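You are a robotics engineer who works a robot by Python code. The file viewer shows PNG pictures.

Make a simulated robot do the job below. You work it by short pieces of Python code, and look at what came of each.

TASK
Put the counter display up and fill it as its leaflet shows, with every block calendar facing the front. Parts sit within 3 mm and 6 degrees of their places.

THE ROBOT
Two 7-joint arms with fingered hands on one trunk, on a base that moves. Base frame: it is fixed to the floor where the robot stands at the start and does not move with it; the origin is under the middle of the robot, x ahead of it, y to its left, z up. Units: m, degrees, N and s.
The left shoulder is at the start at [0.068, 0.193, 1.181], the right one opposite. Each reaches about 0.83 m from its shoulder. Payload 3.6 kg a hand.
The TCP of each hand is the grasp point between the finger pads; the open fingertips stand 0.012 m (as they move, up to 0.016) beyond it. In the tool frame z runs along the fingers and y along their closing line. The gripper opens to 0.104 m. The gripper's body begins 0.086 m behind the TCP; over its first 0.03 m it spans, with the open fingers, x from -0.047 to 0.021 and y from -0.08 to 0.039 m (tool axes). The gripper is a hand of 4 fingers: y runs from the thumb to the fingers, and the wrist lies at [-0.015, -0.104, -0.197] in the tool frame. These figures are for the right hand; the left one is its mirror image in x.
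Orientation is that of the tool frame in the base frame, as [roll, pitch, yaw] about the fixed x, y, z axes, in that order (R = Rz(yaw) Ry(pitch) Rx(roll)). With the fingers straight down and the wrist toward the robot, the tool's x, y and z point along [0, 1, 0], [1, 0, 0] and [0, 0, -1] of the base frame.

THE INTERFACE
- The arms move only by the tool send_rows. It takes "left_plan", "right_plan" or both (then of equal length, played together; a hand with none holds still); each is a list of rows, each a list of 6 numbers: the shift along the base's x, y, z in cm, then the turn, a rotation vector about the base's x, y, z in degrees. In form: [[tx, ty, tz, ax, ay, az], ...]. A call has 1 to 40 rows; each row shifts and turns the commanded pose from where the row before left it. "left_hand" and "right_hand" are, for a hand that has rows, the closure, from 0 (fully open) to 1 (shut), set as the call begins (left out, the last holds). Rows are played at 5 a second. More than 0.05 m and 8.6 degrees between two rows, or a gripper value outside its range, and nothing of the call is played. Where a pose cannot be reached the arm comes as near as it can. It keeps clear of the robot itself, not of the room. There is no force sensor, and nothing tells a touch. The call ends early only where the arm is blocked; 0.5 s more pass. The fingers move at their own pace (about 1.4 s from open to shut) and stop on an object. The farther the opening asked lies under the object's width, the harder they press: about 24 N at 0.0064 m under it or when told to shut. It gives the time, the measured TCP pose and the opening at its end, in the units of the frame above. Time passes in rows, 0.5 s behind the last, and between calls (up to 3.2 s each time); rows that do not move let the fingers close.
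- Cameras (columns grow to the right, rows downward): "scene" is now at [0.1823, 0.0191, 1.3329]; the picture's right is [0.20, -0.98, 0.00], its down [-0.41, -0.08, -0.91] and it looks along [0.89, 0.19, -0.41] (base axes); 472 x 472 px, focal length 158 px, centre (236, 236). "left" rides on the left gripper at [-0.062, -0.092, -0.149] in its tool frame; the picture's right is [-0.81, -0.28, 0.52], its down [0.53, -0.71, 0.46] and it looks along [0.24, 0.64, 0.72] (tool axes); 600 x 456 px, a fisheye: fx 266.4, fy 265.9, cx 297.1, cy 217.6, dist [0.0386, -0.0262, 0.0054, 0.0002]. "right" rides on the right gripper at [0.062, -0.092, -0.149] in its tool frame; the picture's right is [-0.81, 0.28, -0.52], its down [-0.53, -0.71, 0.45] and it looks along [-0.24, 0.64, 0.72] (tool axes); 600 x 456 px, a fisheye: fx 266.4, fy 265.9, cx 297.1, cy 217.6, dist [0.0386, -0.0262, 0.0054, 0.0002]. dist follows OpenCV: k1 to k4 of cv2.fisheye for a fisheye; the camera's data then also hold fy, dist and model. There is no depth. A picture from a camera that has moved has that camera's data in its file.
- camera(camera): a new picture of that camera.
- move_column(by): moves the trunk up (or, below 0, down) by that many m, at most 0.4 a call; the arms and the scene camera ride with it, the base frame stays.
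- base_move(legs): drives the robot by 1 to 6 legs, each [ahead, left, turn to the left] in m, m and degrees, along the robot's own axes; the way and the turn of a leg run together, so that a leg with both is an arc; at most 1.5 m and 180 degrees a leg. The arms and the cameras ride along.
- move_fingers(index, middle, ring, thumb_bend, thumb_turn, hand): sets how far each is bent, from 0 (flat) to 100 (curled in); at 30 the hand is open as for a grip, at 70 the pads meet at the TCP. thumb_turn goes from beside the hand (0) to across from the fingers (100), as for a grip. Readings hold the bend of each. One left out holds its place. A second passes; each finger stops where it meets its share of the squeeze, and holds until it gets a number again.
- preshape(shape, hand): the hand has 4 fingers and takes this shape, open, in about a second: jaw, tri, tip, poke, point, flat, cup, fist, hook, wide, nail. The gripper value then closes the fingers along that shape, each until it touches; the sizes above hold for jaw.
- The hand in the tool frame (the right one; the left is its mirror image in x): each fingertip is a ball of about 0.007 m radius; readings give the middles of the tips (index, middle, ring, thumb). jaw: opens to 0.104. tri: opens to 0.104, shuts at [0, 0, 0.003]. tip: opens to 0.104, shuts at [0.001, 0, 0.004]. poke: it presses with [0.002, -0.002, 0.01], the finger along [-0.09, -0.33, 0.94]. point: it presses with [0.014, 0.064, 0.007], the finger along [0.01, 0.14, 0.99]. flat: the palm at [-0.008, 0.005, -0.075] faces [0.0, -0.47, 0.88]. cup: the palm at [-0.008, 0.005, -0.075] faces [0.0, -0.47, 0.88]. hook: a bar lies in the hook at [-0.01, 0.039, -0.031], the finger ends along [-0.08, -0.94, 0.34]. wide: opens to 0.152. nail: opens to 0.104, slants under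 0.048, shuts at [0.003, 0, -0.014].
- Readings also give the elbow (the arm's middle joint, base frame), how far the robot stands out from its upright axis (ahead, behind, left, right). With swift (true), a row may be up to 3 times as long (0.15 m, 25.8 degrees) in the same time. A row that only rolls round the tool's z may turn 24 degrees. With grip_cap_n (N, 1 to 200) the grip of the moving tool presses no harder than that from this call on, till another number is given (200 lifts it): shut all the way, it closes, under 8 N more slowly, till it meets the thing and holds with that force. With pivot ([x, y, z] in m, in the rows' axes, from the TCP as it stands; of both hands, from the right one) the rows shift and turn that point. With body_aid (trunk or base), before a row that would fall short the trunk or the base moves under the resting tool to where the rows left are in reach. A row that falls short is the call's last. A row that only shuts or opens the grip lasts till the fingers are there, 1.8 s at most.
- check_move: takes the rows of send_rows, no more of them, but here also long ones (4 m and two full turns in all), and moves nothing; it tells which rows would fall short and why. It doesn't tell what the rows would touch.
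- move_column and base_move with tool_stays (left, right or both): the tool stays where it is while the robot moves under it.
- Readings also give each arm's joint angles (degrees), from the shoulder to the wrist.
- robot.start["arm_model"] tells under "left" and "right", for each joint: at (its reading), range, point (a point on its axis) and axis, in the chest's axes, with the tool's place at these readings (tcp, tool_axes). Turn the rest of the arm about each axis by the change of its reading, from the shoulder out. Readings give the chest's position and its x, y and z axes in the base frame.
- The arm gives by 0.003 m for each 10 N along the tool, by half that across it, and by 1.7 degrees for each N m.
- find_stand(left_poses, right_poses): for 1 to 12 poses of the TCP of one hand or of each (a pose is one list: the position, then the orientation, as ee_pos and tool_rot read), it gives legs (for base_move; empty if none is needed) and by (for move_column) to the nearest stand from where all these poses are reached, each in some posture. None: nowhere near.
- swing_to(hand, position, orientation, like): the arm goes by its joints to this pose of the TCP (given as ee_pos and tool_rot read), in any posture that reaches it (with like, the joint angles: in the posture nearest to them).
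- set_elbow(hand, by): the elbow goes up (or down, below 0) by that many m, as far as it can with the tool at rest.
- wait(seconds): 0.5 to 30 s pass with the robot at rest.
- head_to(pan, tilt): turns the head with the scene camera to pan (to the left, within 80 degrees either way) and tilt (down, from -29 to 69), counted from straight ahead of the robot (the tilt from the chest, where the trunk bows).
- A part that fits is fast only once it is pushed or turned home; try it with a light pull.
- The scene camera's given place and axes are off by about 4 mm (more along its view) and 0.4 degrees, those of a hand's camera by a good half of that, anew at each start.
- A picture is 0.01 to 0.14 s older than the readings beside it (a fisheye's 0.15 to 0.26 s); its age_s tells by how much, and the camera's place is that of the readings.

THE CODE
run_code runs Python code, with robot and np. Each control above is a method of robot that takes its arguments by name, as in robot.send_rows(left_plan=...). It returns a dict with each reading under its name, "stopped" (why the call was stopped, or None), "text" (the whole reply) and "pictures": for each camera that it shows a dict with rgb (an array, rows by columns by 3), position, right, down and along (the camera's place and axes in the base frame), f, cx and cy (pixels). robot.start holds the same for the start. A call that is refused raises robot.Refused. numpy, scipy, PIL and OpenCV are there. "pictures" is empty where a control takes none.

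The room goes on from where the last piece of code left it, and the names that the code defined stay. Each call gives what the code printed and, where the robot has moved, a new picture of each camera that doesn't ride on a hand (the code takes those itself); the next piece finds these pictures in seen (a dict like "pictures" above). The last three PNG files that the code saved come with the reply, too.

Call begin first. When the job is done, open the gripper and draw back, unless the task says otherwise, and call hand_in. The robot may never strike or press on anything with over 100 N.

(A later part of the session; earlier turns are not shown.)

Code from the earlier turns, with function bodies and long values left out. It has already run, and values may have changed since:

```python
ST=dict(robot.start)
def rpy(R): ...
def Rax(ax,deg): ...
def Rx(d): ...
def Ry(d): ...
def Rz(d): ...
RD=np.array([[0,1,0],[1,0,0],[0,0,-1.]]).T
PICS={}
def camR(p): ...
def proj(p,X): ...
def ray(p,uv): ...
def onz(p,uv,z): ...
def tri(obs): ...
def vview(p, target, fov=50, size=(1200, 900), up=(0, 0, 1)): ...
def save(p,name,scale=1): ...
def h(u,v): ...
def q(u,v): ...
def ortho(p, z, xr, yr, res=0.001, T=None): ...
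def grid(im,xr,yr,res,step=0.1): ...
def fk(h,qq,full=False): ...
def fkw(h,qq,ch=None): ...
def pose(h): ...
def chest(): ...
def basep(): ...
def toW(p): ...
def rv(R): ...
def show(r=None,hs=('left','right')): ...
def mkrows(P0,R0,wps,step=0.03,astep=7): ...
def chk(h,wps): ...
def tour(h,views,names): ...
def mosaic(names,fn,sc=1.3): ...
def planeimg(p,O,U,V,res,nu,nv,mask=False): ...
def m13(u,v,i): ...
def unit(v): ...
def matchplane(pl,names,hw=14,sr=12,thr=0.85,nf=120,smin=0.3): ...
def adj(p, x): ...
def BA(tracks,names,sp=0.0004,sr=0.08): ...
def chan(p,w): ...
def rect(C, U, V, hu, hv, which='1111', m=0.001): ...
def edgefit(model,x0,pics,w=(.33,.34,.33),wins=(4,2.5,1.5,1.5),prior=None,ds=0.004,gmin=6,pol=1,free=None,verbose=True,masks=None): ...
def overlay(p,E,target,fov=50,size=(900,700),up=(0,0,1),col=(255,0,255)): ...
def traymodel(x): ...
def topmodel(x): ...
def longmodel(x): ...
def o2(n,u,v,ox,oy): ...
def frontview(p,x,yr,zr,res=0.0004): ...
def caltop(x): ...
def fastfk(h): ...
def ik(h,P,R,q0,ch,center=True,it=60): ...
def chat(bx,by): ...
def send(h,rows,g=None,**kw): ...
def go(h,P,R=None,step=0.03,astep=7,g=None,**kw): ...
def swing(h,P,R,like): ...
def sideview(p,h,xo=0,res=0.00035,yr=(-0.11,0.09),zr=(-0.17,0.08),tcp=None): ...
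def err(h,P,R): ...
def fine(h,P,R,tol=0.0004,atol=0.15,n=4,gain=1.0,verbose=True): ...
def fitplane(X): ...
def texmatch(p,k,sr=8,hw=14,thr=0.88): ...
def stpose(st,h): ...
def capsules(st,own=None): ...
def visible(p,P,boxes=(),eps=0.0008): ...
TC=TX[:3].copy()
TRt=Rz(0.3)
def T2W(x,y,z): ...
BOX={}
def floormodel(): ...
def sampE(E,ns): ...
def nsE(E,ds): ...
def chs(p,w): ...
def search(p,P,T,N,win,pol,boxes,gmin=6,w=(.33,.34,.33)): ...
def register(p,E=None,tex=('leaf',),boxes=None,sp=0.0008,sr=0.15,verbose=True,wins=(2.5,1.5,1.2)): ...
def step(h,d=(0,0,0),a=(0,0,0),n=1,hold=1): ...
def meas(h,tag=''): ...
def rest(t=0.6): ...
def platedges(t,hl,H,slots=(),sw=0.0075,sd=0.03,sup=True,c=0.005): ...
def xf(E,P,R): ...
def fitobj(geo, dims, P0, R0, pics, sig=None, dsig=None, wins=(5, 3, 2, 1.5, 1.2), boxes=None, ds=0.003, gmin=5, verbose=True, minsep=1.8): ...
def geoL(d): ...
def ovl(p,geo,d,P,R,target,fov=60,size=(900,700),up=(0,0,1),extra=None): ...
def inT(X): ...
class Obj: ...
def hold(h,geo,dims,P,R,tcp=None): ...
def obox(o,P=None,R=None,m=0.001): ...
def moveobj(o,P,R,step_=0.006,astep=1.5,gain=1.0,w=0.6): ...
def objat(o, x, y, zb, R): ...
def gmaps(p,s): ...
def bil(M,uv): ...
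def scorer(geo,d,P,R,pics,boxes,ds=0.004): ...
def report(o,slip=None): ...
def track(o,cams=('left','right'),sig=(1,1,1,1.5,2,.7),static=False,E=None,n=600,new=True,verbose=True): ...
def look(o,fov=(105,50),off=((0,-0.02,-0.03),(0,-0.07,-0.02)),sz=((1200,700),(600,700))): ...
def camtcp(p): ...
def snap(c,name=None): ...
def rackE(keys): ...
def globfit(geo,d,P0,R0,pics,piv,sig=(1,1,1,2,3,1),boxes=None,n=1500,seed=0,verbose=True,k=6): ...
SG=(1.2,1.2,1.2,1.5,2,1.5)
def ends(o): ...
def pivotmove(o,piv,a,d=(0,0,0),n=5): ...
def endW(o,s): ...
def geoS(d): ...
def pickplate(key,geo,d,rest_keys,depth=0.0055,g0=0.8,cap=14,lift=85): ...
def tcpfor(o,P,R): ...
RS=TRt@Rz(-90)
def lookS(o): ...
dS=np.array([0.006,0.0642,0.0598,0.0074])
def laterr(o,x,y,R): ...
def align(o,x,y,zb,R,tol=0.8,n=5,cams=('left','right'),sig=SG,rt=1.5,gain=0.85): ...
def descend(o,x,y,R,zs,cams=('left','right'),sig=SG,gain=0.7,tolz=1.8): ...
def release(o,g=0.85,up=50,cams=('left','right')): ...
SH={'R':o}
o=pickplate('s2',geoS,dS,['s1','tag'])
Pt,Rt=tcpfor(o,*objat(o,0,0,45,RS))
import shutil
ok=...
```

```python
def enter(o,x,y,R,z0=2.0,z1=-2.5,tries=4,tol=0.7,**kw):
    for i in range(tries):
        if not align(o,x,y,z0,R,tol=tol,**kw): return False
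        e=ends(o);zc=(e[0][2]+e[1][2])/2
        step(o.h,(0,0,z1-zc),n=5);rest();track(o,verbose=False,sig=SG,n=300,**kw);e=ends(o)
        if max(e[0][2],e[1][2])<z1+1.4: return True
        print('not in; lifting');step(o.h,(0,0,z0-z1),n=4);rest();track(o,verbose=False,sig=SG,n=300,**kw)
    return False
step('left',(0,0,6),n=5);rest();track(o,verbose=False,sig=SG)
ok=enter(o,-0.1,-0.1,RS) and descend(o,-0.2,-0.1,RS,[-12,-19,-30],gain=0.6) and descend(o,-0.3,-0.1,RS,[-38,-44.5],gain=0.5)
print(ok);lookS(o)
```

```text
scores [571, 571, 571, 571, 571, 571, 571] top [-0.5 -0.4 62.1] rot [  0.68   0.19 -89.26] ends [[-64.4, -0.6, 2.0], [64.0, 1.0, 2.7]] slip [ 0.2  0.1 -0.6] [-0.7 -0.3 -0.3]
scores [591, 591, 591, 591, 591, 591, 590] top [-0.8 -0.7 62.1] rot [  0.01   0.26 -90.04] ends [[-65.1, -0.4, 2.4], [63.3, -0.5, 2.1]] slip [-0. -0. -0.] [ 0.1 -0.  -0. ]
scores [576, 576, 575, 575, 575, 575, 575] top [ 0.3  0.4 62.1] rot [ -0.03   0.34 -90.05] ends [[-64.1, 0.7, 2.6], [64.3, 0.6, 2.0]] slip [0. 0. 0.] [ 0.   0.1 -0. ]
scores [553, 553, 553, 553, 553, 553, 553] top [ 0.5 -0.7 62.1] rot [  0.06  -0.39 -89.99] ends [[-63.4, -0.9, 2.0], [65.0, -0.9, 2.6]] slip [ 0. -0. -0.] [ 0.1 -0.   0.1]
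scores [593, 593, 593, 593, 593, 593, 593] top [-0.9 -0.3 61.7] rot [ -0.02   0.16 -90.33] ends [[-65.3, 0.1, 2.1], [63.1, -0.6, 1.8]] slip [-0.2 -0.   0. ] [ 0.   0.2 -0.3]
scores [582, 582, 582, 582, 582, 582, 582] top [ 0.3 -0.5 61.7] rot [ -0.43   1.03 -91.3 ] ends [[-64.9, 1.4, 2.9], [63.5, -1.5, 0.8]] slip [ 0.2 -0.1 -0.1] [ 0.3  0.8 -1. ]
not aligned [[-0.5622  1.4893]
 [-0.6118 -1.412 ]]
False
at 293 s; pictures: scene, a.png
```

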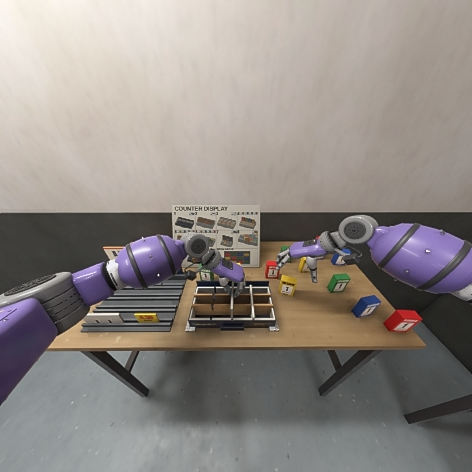

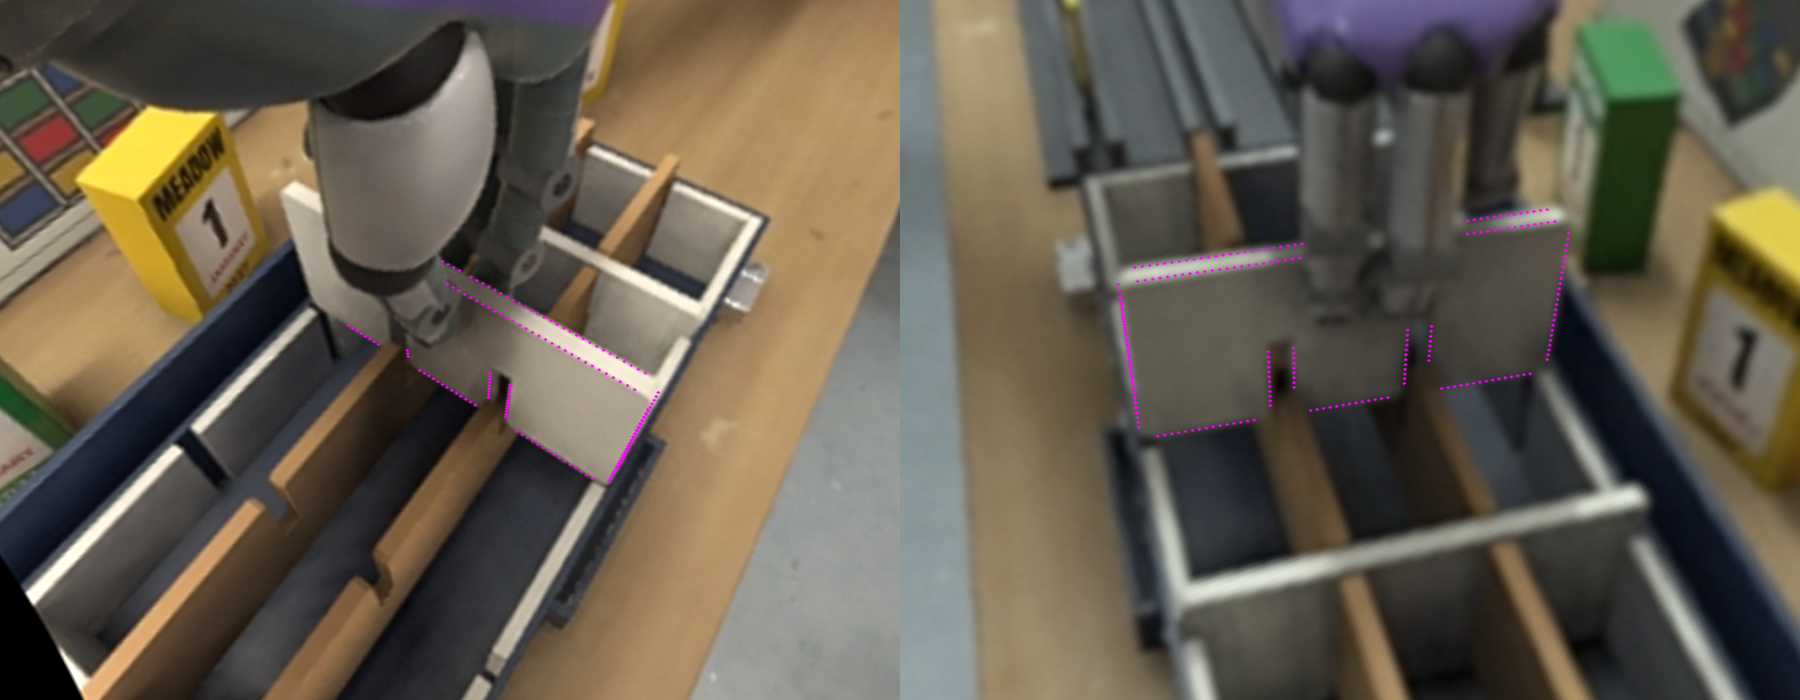

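```python
def align(o,x,y,zb,R,tol=0.8,n=7,cams=('left','right'),sig=SG,rt=1.6,gain=0.8,tl=1.3):
    M=(TRt.T@R)[:2,:2]
    for i in range(n):
        moveobj(o,*objat(o,x,y,zb,R),step_=0.0015,astep=0.3,gain=1 if i==0 else gain);track(o,cams=cams,verbose=False,sig=sig,n=400)
        e=laterr(o,x,y,R)@M;a=rv(o.R@R.T)
        if np.abs(e[:,0]).max()<tol and np.abs(e[:,1]).max()<tl and np.abs(a).max()<rt: return True
    print('not aligned',e);return False
ok=enter(o,-0.1,-0.1,RS,z0=2.5,tol=0.8) and descend(o,-0.2,-0.1,RS,[-12,-19,-30],gain=0.6) and descend(o,-0.3,-0.1,RS,[-38,-44.5],gain=0.5)
print(ok);lookS(o)
```

```text
scores [548, 548, 547, 547, 547, 547, 547] top [-0.3  0.3 62.1] rot [  0.37  -0.22 -89.37] ends [[-64.2, -0.3, 1.9], [64.2, 1.1, 2.7]] slip [ 0.3 -0.   0.1] [ 0.2 -0.3  0.4]
scores [554, 554, 554, 554, 554, 554, 554] top [ 0.7  0.4 62.1] rot [ -0.05   0.23 -89.83] ends [[-63.7, 0.3, 2.5], [64.7, 0.7, 2.1]] slip [ 0.1 -0.  -0.1] [0. 0. 0.]
scores [546, 546, 546, 546, 546, 546, 546] top [-0.7  0.  58.7] rot [  1.6   -1.38 -89.17] ends [[-62.8, -0.7, -3.2], [65.5, 1.1, 1.0]] slip [-0.2  0.   0.3] [ 0.1 -2.   0.7]
not in; lifting
scores [552, 552, 552, 552, 552, 552, 552] top [ 0.   0.5 61.6] rot [ -0.27  -0.09 -89.19] ends [[-64.3, -0.6, 2.0], [64.1, 1.2, 1.7]] slip [ 0.5  0.1 -0.2] [-0.4  2.  -0.1]
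scores [542, 542, 542, 542, 542, 542, 542] top [ 0.2 -0.6 62.7] rot [ -0.28  -0.01 -90.12] ends [[-64.2, -0.6, 3.1], [64.2, -0.9, 2.7]] slip [ 0.2 -0.   0. ] [ 0.1  0.1 -0.4]
scores [545, 545, 545, 545, 545, 545, 545] top [ 0.1 -0.5 56.9] rot [ -0.29   0.04 -90.1 ] ends [[-64.3, -0.5, -2.7], [64.1, -0.8, -3.1]] slip [-0.1  0.  -0. ] [0. 0. 0.]
scores [571, 571, 571, 571, 571, 571, 571] top [-0.8 -0.4 48.5] rot [  0.05   0.08 -90.31] ends [[-65.0, 0.1, -11.3], [63.4, -0.6, -11.3]] slip [-0.  0.  0.] [ 0.  0. -0.]
scores [572, 572, 572, 572, 572, 572, 572] top [-0.6 -0.3 40.6] rot [ -0.14   0.46 -90.74] ends [[-65.2, 0.7, -18.8], [63.2, -0.9, -19.7]] slip [-0.4  0.   0. ] [ 0.1  0.4 -0.4]
scores [550, 550, 550, 550, 550, 550, 550] top [-0.4 -0.4 29.8] rot [  0.02   0.56 -90.63] ends [[-65.0, 0.7, -29.7], [63.4, -0.7, -30.4]] slip [ 0.1 -0.1 -0.1] [ 0.2  0.4 -0.4]
scores [535, 535, 535, 535, 535, 535, 534] top [ 0.2 -0.  21.7] rot [ -0.24  -0.05 -89.55] ends [[-64.2, -0.7, -37.9], [64.2, 0.3, -38.2]] slip [ 0.3 -0.1  0. ] [-0.1 -0.2  0.6]
scores [592, 592, 592, 592, 592, 592, 592] top [-1.  -0.  15.5] rot [  0.15  -0.4  -89.52] ends [[-64.8, -0.7, -44.7], [63.6, 0.3, -43.9]] slip [-0.2  0.1  0.1] [-0.2 -0.4  0.4]
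True
at 313 s; pictures: scene, a.png
```

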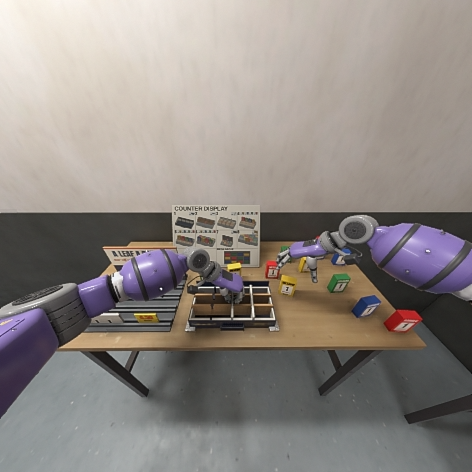

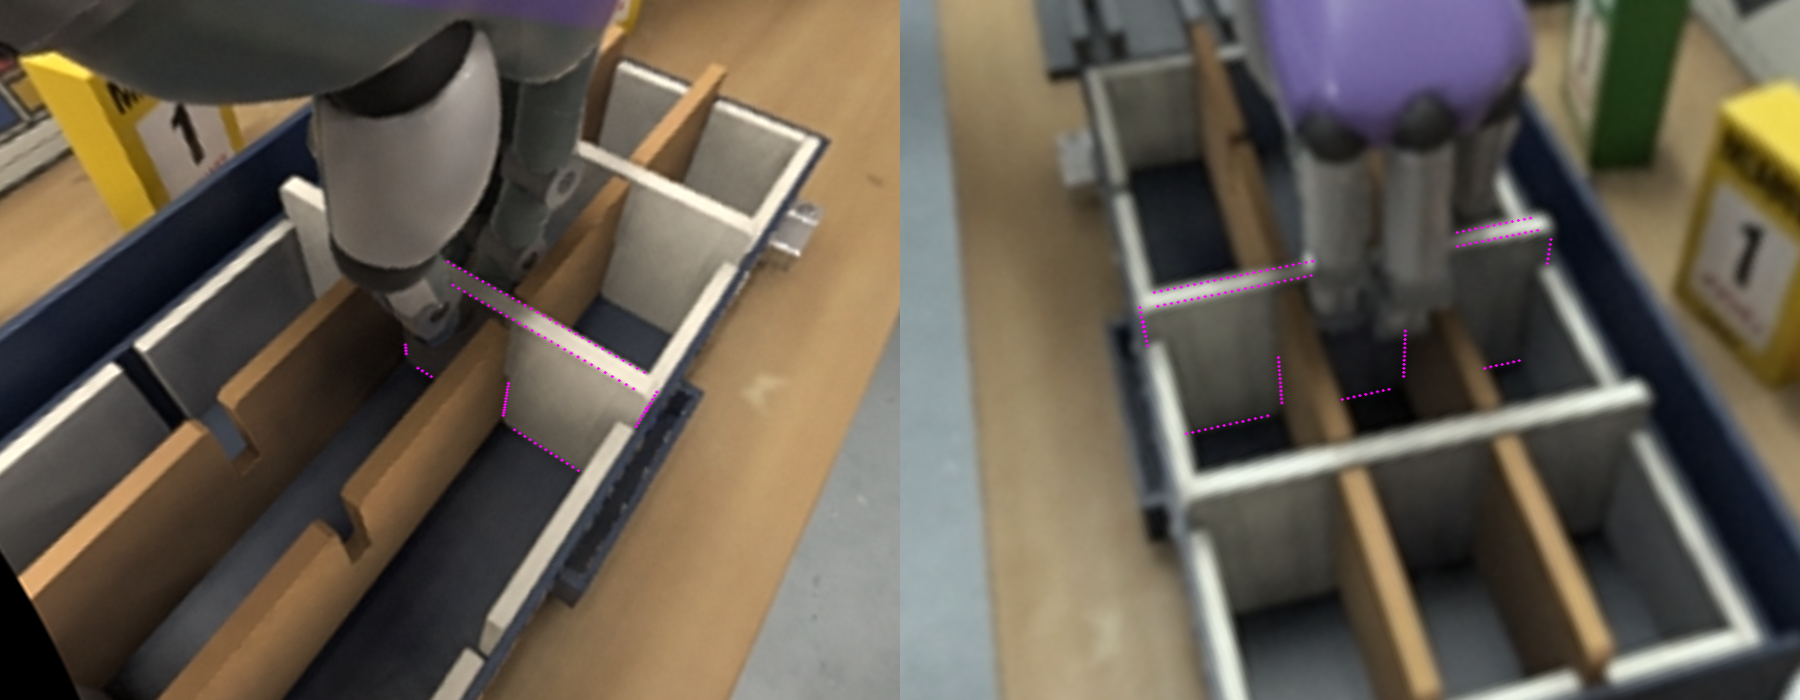

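```python
step('left',(0,0,-1.0));release(o);SH['M']=o;BOX['shM']=obox(o,m=0)
o=pickplate('s1',geoS,dS,['tag']);show()
Pt,Rt=tcpfor(o,*objat(o,0,70,45,RS));print(chk('left',[(Pt,Rt)])[:100])
go('left',Pt,Rt,step=0.025,astep=6);step('left',(0,0,-18),n=4);go('right',[0.60,0.0,1.03],Rz(60)@RD);rest()
track(o,sig=(1.5,1.5,1.5,2,2,2),n=1000);lookS(o)
```

```text
scores [592, 592, 592, 592, 592, 592, 592] top [-1.  -0.1 14.5] rot [  0.16  -0.07 -89.76] ends [[-65.0, -0.3, -45.4], [63.4, 0.2, -45.1]] slip [ -0.2  -0.  -49.8] [ 0.1  0.1 -0.3]
reg left edges 195 0.1 tex 41 0.05 dTCP [ 0.81 -0.49  0.1 ] [0.05 0.04 0.09]
to go [  1.4846   0.5444 -24.3886]
[[-0.0087, 0.0081, 0.0053], [0.0094, 0.0072, 0.0044], [0.0238, -0.0063, -0.0625], [0.0001, -0.0083, 0.0018]]
reg left edges 122 0.11 tex 34 0.06 dTCP [-0.48  0.22  0.56] [0.05 0.01 0.11]
tcp-Pg [1.2066 0.4112 0.2891]
scores [550, 550, 550, 550, 535, 535, 385] fit n,med [(78, 0.08)]
top [-53.  437.5  97.1] rot [-1.76  5.57 -0.92] ends [[-59.7, 371.5, 39.6], [-57.9, 499.9, 35.6]] slip [ 2.4  2.3 -5.8] [-1.6  5.6 -0.9]
left [0.515  0.5775 1.0049] rot [-0.2 -0.1  0.2] w 0.0031 q [62.7, 97.2, -70.0, 110.8, 71.0, -34.5, 25.9] el [0.14 0.64 1.31]
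right [ 0.6018 -0.0695  1.0283] rot [ 0.2  0.1 59.8] w 0.1039 q [74.3, 58.4, -62.7, 99.0, 92.0, -60.9, -26.8] el [ 0.32 -0.31  1.21]
base [0.1231 0.1279 0.    ] chest [0.1248 0.128  1.2938] t 332.4
every row is in reach
left fingertips at the last pose, as now bent (base frame): [[0.483, 0.356, 1.
scores [598, 541, 541, 541, 541, 541, 541] fit n,med [(86, 0.1), (123, 0.25)]
top [-1.2 71.7 84. ] rot [ -2.3   -5.23 -90.51] ends [[-63.4, 67.3, 22.3], [64.9, 66.2, 26.5]] slip [ 0.8  3.1 -2.6] [-5.  -1.5 -0.8]
at 339 s; pictures: scene, a.png
```

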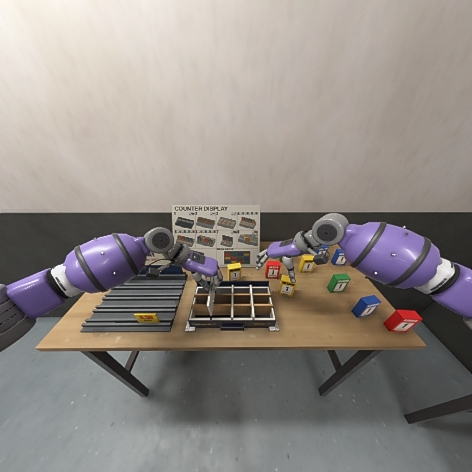

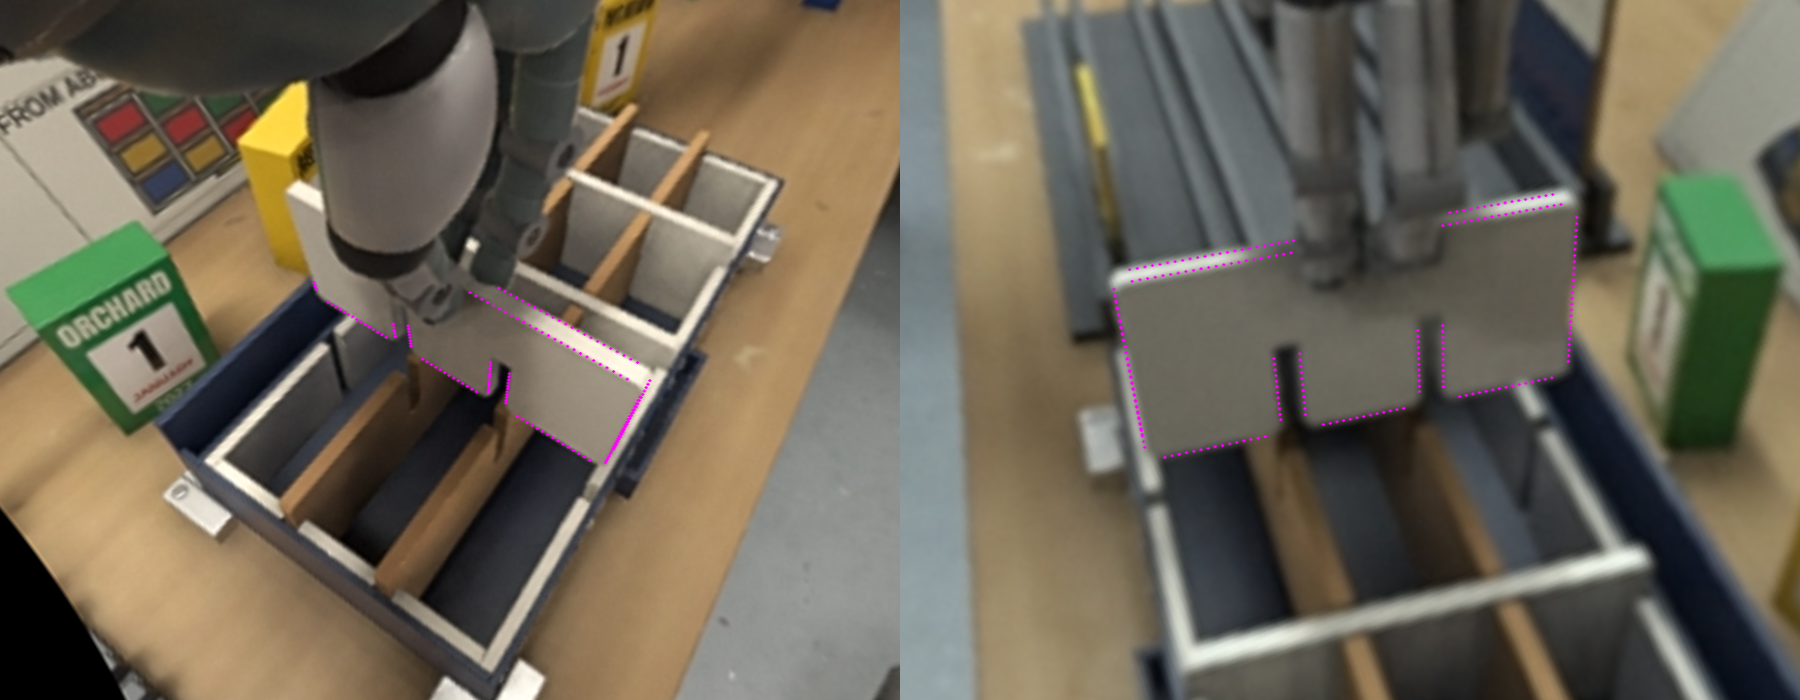

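```python
print(o.p*1000,rv(o.r@RD),ST['left_fingertips'],ST['left_gripper_width'])
moveobj(o,*objat(o,-0.2,69.9,18,RS),step_=0.0015,astep=0.6);track(o,verbose=False,sig=SG);print(o.p*1000);lookS(o)
```

```text
[ 2.6498 -2.1594  2.8526] [ 0.7456 -0.1571  1.7054] [[-0.0076, 0.0072, 0.0043], [0.0101, 0.0081, 0.0034], [0.025, -0.0041, -0.0658], [0.002, -0.0078, 0.0027]] 0.0024
scores [590, 590, 590, 590, 590, 590, 516] top [-1.  69.2 77.4] rot [ -2.23   1.52 -93.83] ends [[-67.4, 73.1, 20.3], [60.6, 64.5, 15.0]] slip [-0.4  0.   0.1] [-0.5  2.  -3.7]
[ 2.2806 -2.2109  2.7568]
at 341 s; pictures: scene, a.png
```

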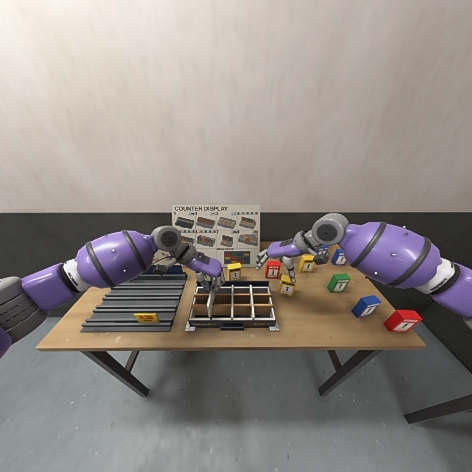

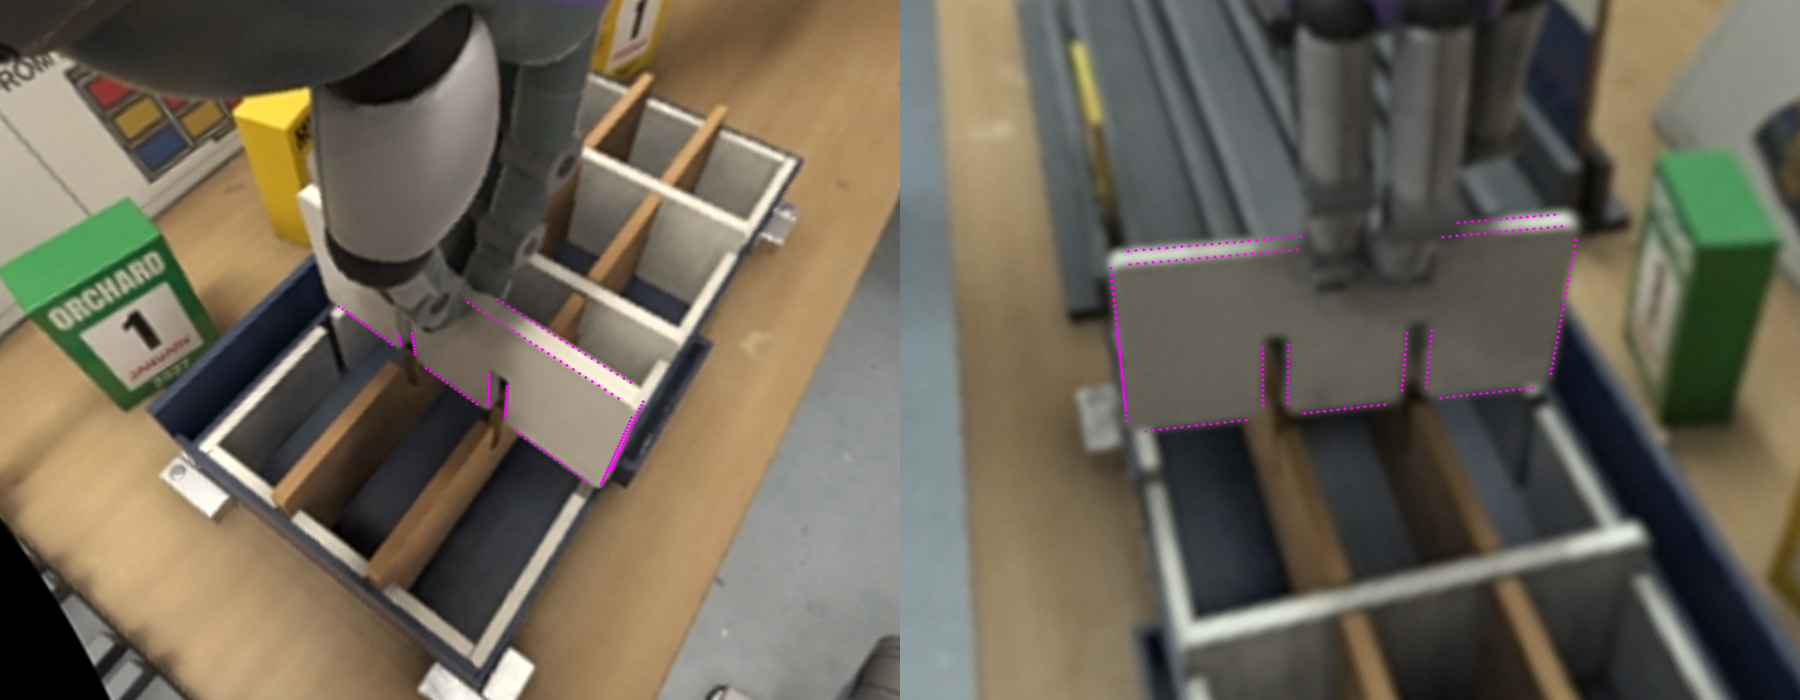

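```python
ok=align(o,-0.2,69.9,17,RS,tol=2.2,rt=2.2,n=3) 
print(o.p*1000)
ok=ok and align(o,-0.2,69.9,5,RS,tol=1.5,rt=2,n=3) and enter(o,-0.1,69.9,RS,z0=2.5,tol=0.8)
print(ok,o.p*1000);lookS(o)
```

```text
scores [600, 600, 600, 600, 600, 600, 532] top [-0.4 69.5 78. ] rot [  2.36  -1.65 -85.63] ends [[-61.7, 65.2, 15.3], [66.2, 74.9, 21.2]] slip [ 0.2 -0.1 -0. ] [ 0.5 -2.4  4.1]
scores [584, 584, 584, 584, 584, 584, 584] top [-0.8 69.2 76.8] rot [ -0.94   0.59 -91.45] ends [[-66.0, 70.6, 18.1], [62.4, 67.4, 15.9]] slip [-0.3  0.2  0.3] [-0.1  1.3 -2.2]
scores [551, 550, 550, 550, 550, 550, 550] top [-0.5 69.5 76.6] rot [  0.29   0.09 -89.69] ends [[-64.6, 69.4, 16.7], [63.8, 70.1, 17.0]] slip [ 0.  -0.1 -0.1] [-0.1 -0.1  0.8]
[ 2.1578 -2.1894  2.5905]
scores [570, 570, 570, 570, 570, 570, 570] top [ 0.6 70.1 64.4] rot [ -0.07  -0.25 -89.7 ] ends [[-63.5, 69.6, 4.5], [64.9, 70.2, 4.7]] slip [-0.1  0.   0. ] [ 0.1 -0.   0. ]
scores [570, 570, 570, 570, 570, 570, 570] top [-0.6 70.  62.5] rot [ -0.09   0.22 -90.25] ends [[-65.0, 70.4, 2.9], [63.4, 69.8, 2.5]] slip [-0. -0. -0.] [ 0.  0. -0.]
scores [564, 564, 564, 564, 564, 564, 564] top [-0.4 70.  58.3] rot [ -0.44   0.33 -90.3 ] ends [[-65.2, 70.3, -0.9], [63.2, 69.6, -2.0]] slip [0.  0.1 0.2] [-0.1  0.3 -0. ]
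not in; lifting
scores [583, 583, 583, 583, 583, 583, 583] top [-0.6 70.1 62.7] rot [ -0.26   0.19 -89.94] ends [[-65.1, 70.0, 3.2], [63.3, 70.2, 2.5]] slip [-0.  -0.  -0.2] [-0.  -0.2  0.3]
scores [570, 570, 570, 570, 570, 570, 570] top [-0.1 70.  61.6] rot [ -0.11  -0.08 -89.24] ends [[-64.3, 69.0, 1.9], [64.1, 70.7, 1.8]] slip [-0.4 -0.   0.1] [-0.1 -0.3  0.7]
scores [573, 573, 573, 573, 573, 573, 573] top [-0.9 70.3 62.5] rot [  0.26  -0.46 -89.75] ends [[-64.6, 69.9, 2.1], [63.8, 70.4, 3.2]] slip [ 0. -0. -0.] [-0.   0.1 -0. ]
scores [556, 556, 556, 556, 556, 556, 556] top [-0.6 69.8 60.8] rot [ -0.49  -0.58 -90.28] ends [[-64.8, 69.4, 0.9], [63.6, 68.8, 1.0]] slip [0.1 0.1 0.7] [-0.4  0.5 -0.6]
not in; lifting
scores [565, 565, 565, 565, 565, 565, 565] top [-0.6 69.7 63. ] rot [  0.19  -0.33 -90.38] ends [[-64.5, 70.0, 2.8], [63.9, 69.2, 3.6]] slip [ 0.1 -0.1 -0.7] [ 0.4 -0.4 -0.1]
scores [571, 571, 571, 571, 571, 571, 571] top [ 0.1 70.4 62.4] rot [  0.25   0.42 -90.4 ] ends [[-64.2, 71.3, 2.7], [64.2, 70.4, 2.4]] slip [-0.   0.   0.1] [ 0.  -0.1  0. ]
scores [562, 562, 562, 562, 562, 562, 562] top [ 0.2 69.5 62. ] rot [ -0.22   0.07 -89.86] ends [[-64.2, 69.3, 2.4], [64.2, 69.6, 2.0]] slip [ 0.1 -0.  -0.1] [-0.  0.  0.]
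scores [567, 567, 567, 567, 567, 567, 567] top [ 0.5 69.4 58.5] rot [ -1.75   1.58 -89.91] ends [[-65.9, 69.2, 1.1], [62.4, 69.4, -3.7]] slip [0.  0.1 0.2] [ 0.   2.  -0.1]
not in; lifting
scores [567, 567, 567, 567, 567, 567, 567] top [-0.3 69.4 61.7] rot [  0.8    0.98 -89.92] ends [[-64.6, 70.5, 2.1], [63.8, 70.7, 1.8]] slip [-0.4 -0.5 -0.1] [ 1.2 -2.  -0. ]
scores [567, 567, 567, 567, 567, 567, 567] top [ 0.2 69.8 62.9] rot [ -0.08  -0.13 -87.86] ends [[-63.9, 67.2, 3.1], [64.4, 72.0, 3.1]] slip [ 0.5 -0.1 -0.1] [ 0.  -0.1  2. ]
scores [567, 567, 567, 567, 567, 567, 567] top [-0.  69.5 61.6] rot [  1.23  -0.37 -89.89] ends [[-63.1, 70.0, 0.7], [65.2, 70.2, 3.0]] slip [-0.1 -0.  -0.2] [ 0.6 -1.  -0.5]
scores [557, 557, 557, 557, 557, 557, 557] top [-0.1 69.7 57.9] rot [  1.46  -0.59 -89.82] ends [[-62.9, 70.1, -3.3], [65.4, 70.5, -0.4]] slip [-0. -0.  0.] [ 0.  -0.3  0.1]
not in; lifting
scores [576, 576, 576, 576, 576, 576, 576] top [ 0.1 69.8 62.3] rot [  1.48  -0.18 -90.59] ends [[-63.0, 71.4, 1.3], [65.4, 70.0, 3.7]] slip [ 0.2 -0.   0. ] [ 0.3  0.2 -0.8]
False [ 2.0418 -1.7193  2.5704]
at 379 s; pictures: scene, a.png
```

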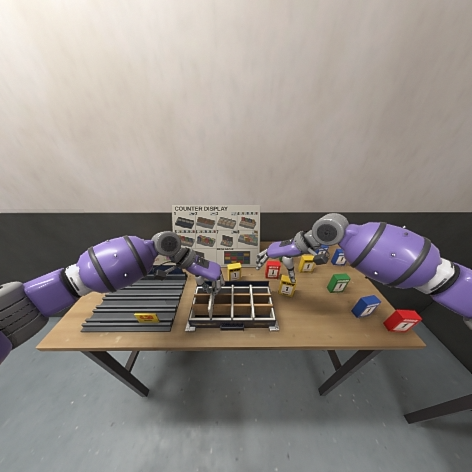

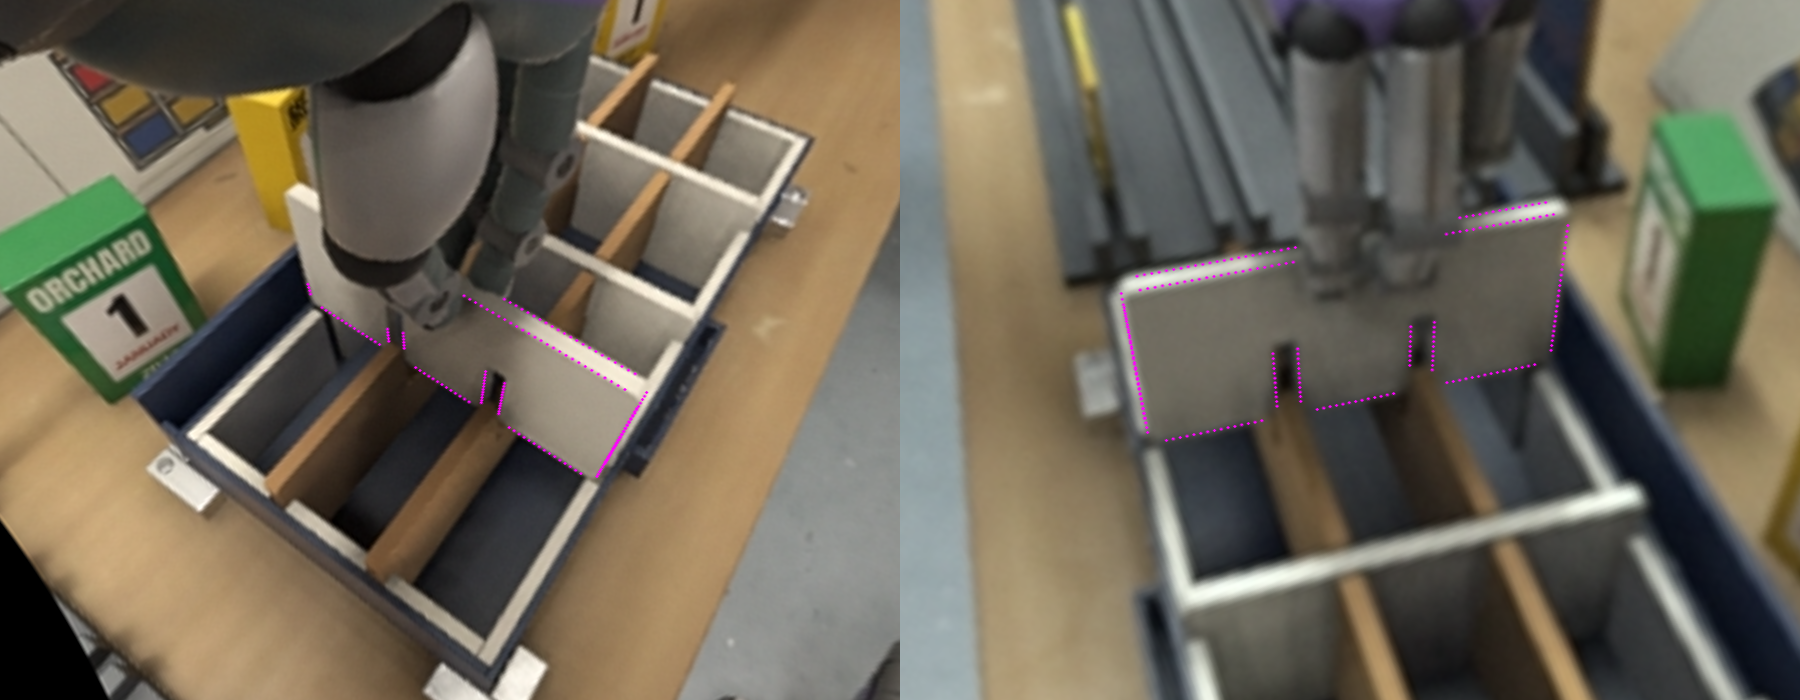

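```python
def enter(o,x,y,R,z0=2.5,z1=-3,tries=4,tol=0.7,zin=0.1,**kw):
    for i in range(tries):
        if not align(o,x,y,z0,R,tol=tol,**kw): return False
        e=ends(o);zc=(e[0][2]+e[1][2])/2
        step(o.h,(0,0,z1-zc),n=5);rest();track(o,verbose=False,sig=SG,n=300,**kw);e=ends(o)
        if max(e[0][2],e[1][2])<zin: return True
        print('not in; lifting');step(o.h,(0,0,z0-z1),n=4);rest();track(o,verbose=False,sig=SG,n=300,**kw)
    return False
ok=enter(o,-0.2,70.2,RS,tol=0.7) and descend(o,-0.2,70.1,RS,[-10,-19,-30],gain=0.6) and descend(o,-0.3,70.1,RS,[-38,-44.5],gain=0.5)
print(ok,o.p*1000);lookS(o)
```

```text
scores [584, 584, 584, 584, 584, 584, 584] top [-0.6 71.  62. ] rot [ -0.02   0.57 -92.39] ends [[-65.1, 74.0, 2.6], [63.1, 68.7, 1.8]] slip [-0.3  0.3 -0.1] [ 0.   0.7 -2.3]
scores [564, 564, 564, 564, 564, 564, 564] top [-0.1 69.7 61.9] rot [ -0.32  -0.4  -89.39] ends [[-64.3, 68.5, 2.1], [64.1, 69.9, 2.2]] slip [ 0.3  0.2 -0.1] [-0.5 -0.4  1.2]
scores [564, 563, 563, 563, 563, 563, 563] top [-0.1 70.6 61.9] rot [ -0.28  -0.4  -89.88] ends [[-64.2, 70.0, 2.0], [64.2, 70.3, 2.2]] slip [-0.  -0.  -0.1] [ 0. -0.  0.]
scores [548, 548, 548, 548, 548, 548, 548] top [ 0.  70.6 57.5] rot [ -0.38  -0.37 -89.89] ends [[-64.2, 70.0, -2.2], [64.2, 70.2, -2.3]] slip [0. 0. 0.] [-0.   0.1 -0. ]
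scores [579, 579, 579, 579, 579, 579, 578] top [-1.3 70.  49.1] rot [  0.55  -0.25 -89.88] ends [[-65.0, 70.1, -11.2], [63.4, 70.4, -10.1]] slip [-0.3 -0.2 -0.3] [ 0.2 -0.5  0. ]
scores [551, 551, 551, 551, 551, 551, 551] top [-0.4 69.7 41.1] rot [  0.35   0.12 -90.08] ends [[-64.4, 70.1, -18.9], [64.0, 69.9, -18.6]] slip [-0.1  0.1  0.2] [ 0.1  0.4 -0.2]
scores [548, 548, 548, 548, 548, 548, 548] top [-0.2 69.9 29.6] rot [ -0.24   0.46 -90.02] ends [[-64.9, 70.1, -29.7], [63.5, 70.0, -30.7]] slip [0.1 0.1 0.1] [-0.2  0.1  0.1]
scores [550, 550, 550, 550, 550, 550, 550] top [-0.  69.8 22.1] rot [ -0.22  -0.26 -90.12] ends [[-64.2, 69.6, -37.7], [64.2, 69.4, -37.7]] slip [ 0.3 -0.  -0.1] [ 0.1  0.  -0.1]
scores [569, 569, 568, 568, 568, 568, 568] top [ 0.5 70.1 15.4] rot [ -0.33  -0.44 -89.91] ends [[-63.7, 69.5, -44.5], [64.7, 69.7, -44.4]] slip [0.1 0.1 0. ] [-0.2 -0.1  0.2]
True [ 2.1392 -2.2149  2.8592]
at 396 s; pictures: scene, a.png
```

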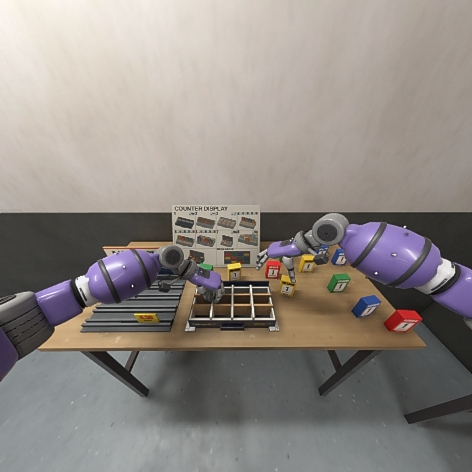

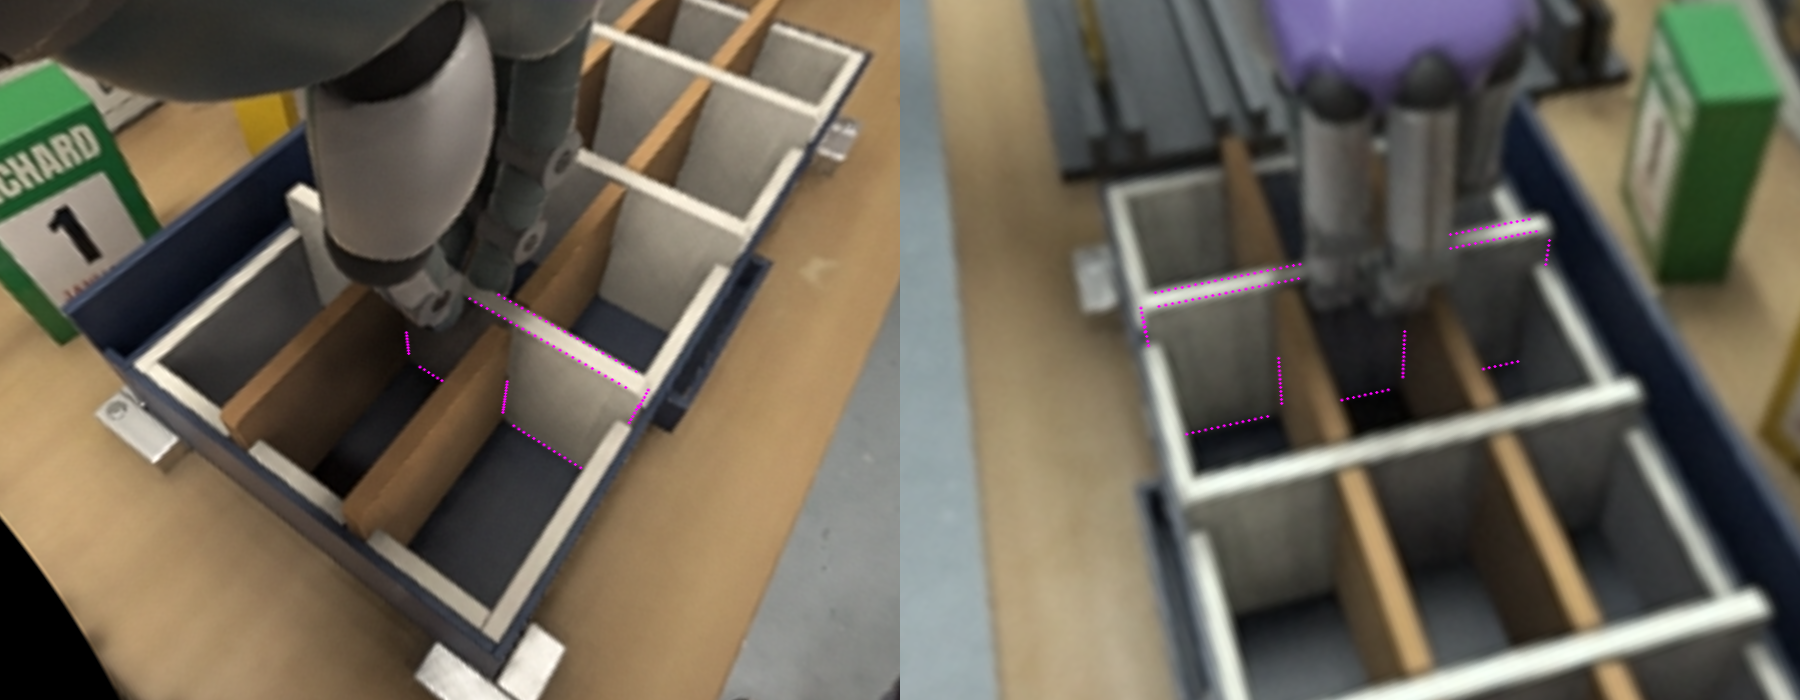

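```python
step('left',(0,0,-1.0));release(o);SH['L']=o;BOX['shL']=obox(o,m=0)
go('right',[0.73,-0.07,1.02],Rz(75)@RD)
go('left',[0.58,0.20,1.0],Rz(-80)@RD);go('left',[0.69,0.16,1.0],Rz(-80)@RD);rest()
PICS['hsL']=register(snap('left','hsL'));PICS['hsR']=register(snap('right','hsR'))
go('left',[0.56,0.10,0.98],Rz(-80)@RD);rest();PICS['tpL']=register(snap('left','tpL'))
go('left',[0.52,0.20,0.98],Rz(-20)@RD);rest();PICS['tpL2']=register(snap('left','tpL2'));show()
def ortT(p,z,xr,yr,res=0.00025,stepg=0.01):
    return grid(ortho(p,z,xr,yr,res,T=(TRt,np.r_[TC[:2],0])),xr,yr,res,stepg)
save(np.vstack([ortT(PICS[n],0.9075,(0.045,0.11),(-0.17,0.17)) for n in['hsL','hsR','L3','R6']]),'a')
save(np.hstack([vview(PICS['hsL'],T2W(0.07,0.13,0.91),30,(900,800))['rgb'],vview(PICS['hsR'],T2W(0.07,-0.13,0.91),30,(900,800))['rgb']]),'b')
save(np.hstack([vview(PICS[n],T2W(-0.07,0,0.885),30,(900,800))['rgb'] for n in['tpL','tpL2']]),'c')
```

```text
scores [600, 600, 600, 600, 600, 600, 600] top [ 0.4 69.8 14.7] rot [ -0.07  -0.08 -90.38] ends [[-63.8, 70.1, -45.1], [64.6, 69.3, -45.1]] slip [  0.5   0.6 -49.5] [ 0.3  0.  -0.5]
reg left edges 502 0.13 tex 35 0.15 dTCP [-0.45 -1.96 -0.28] [0.18 0.13 0.13]
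reg right edges 415 0.18 tex 96 0.16 dTCP [ 0.54 -0.47  0.88] [-0.09  0.03  0.22]
reg left edges 281 0.09 tex 19 0.05 dTCP [-1.52 -1.36 -0.22] [0.14 0.06 0.23]
reg left edges 354 0.09 tex 120 0.04 dTCP [ 0.01 -2.08 -0.  ] [-0.01  0.02  0.22]
left [0.5198 0.2007 0.98  ] rot [ -0.1   0.1 -19.9] w 0.0165 q [65.8, 46.1, -73.4, 128.6, 32.5, -76.6, 59.4] el [0.34 0.53 1.16]
right [ 0.7301 -0.0704  1.0198] rot [ 0.2 -0.1 75.1] w 0.1039 q [86.8, 25.4, -60.0, 34.4, 98.6, -78.9, -73.5] el [ 0.43 -0.18  1.23]
base [0.1231 0.1279 0.    ] chest [0.1239 0.1288 1.2962] t 410.9
at 411 s; pictures: scene, a.png, b.png, c.png
```

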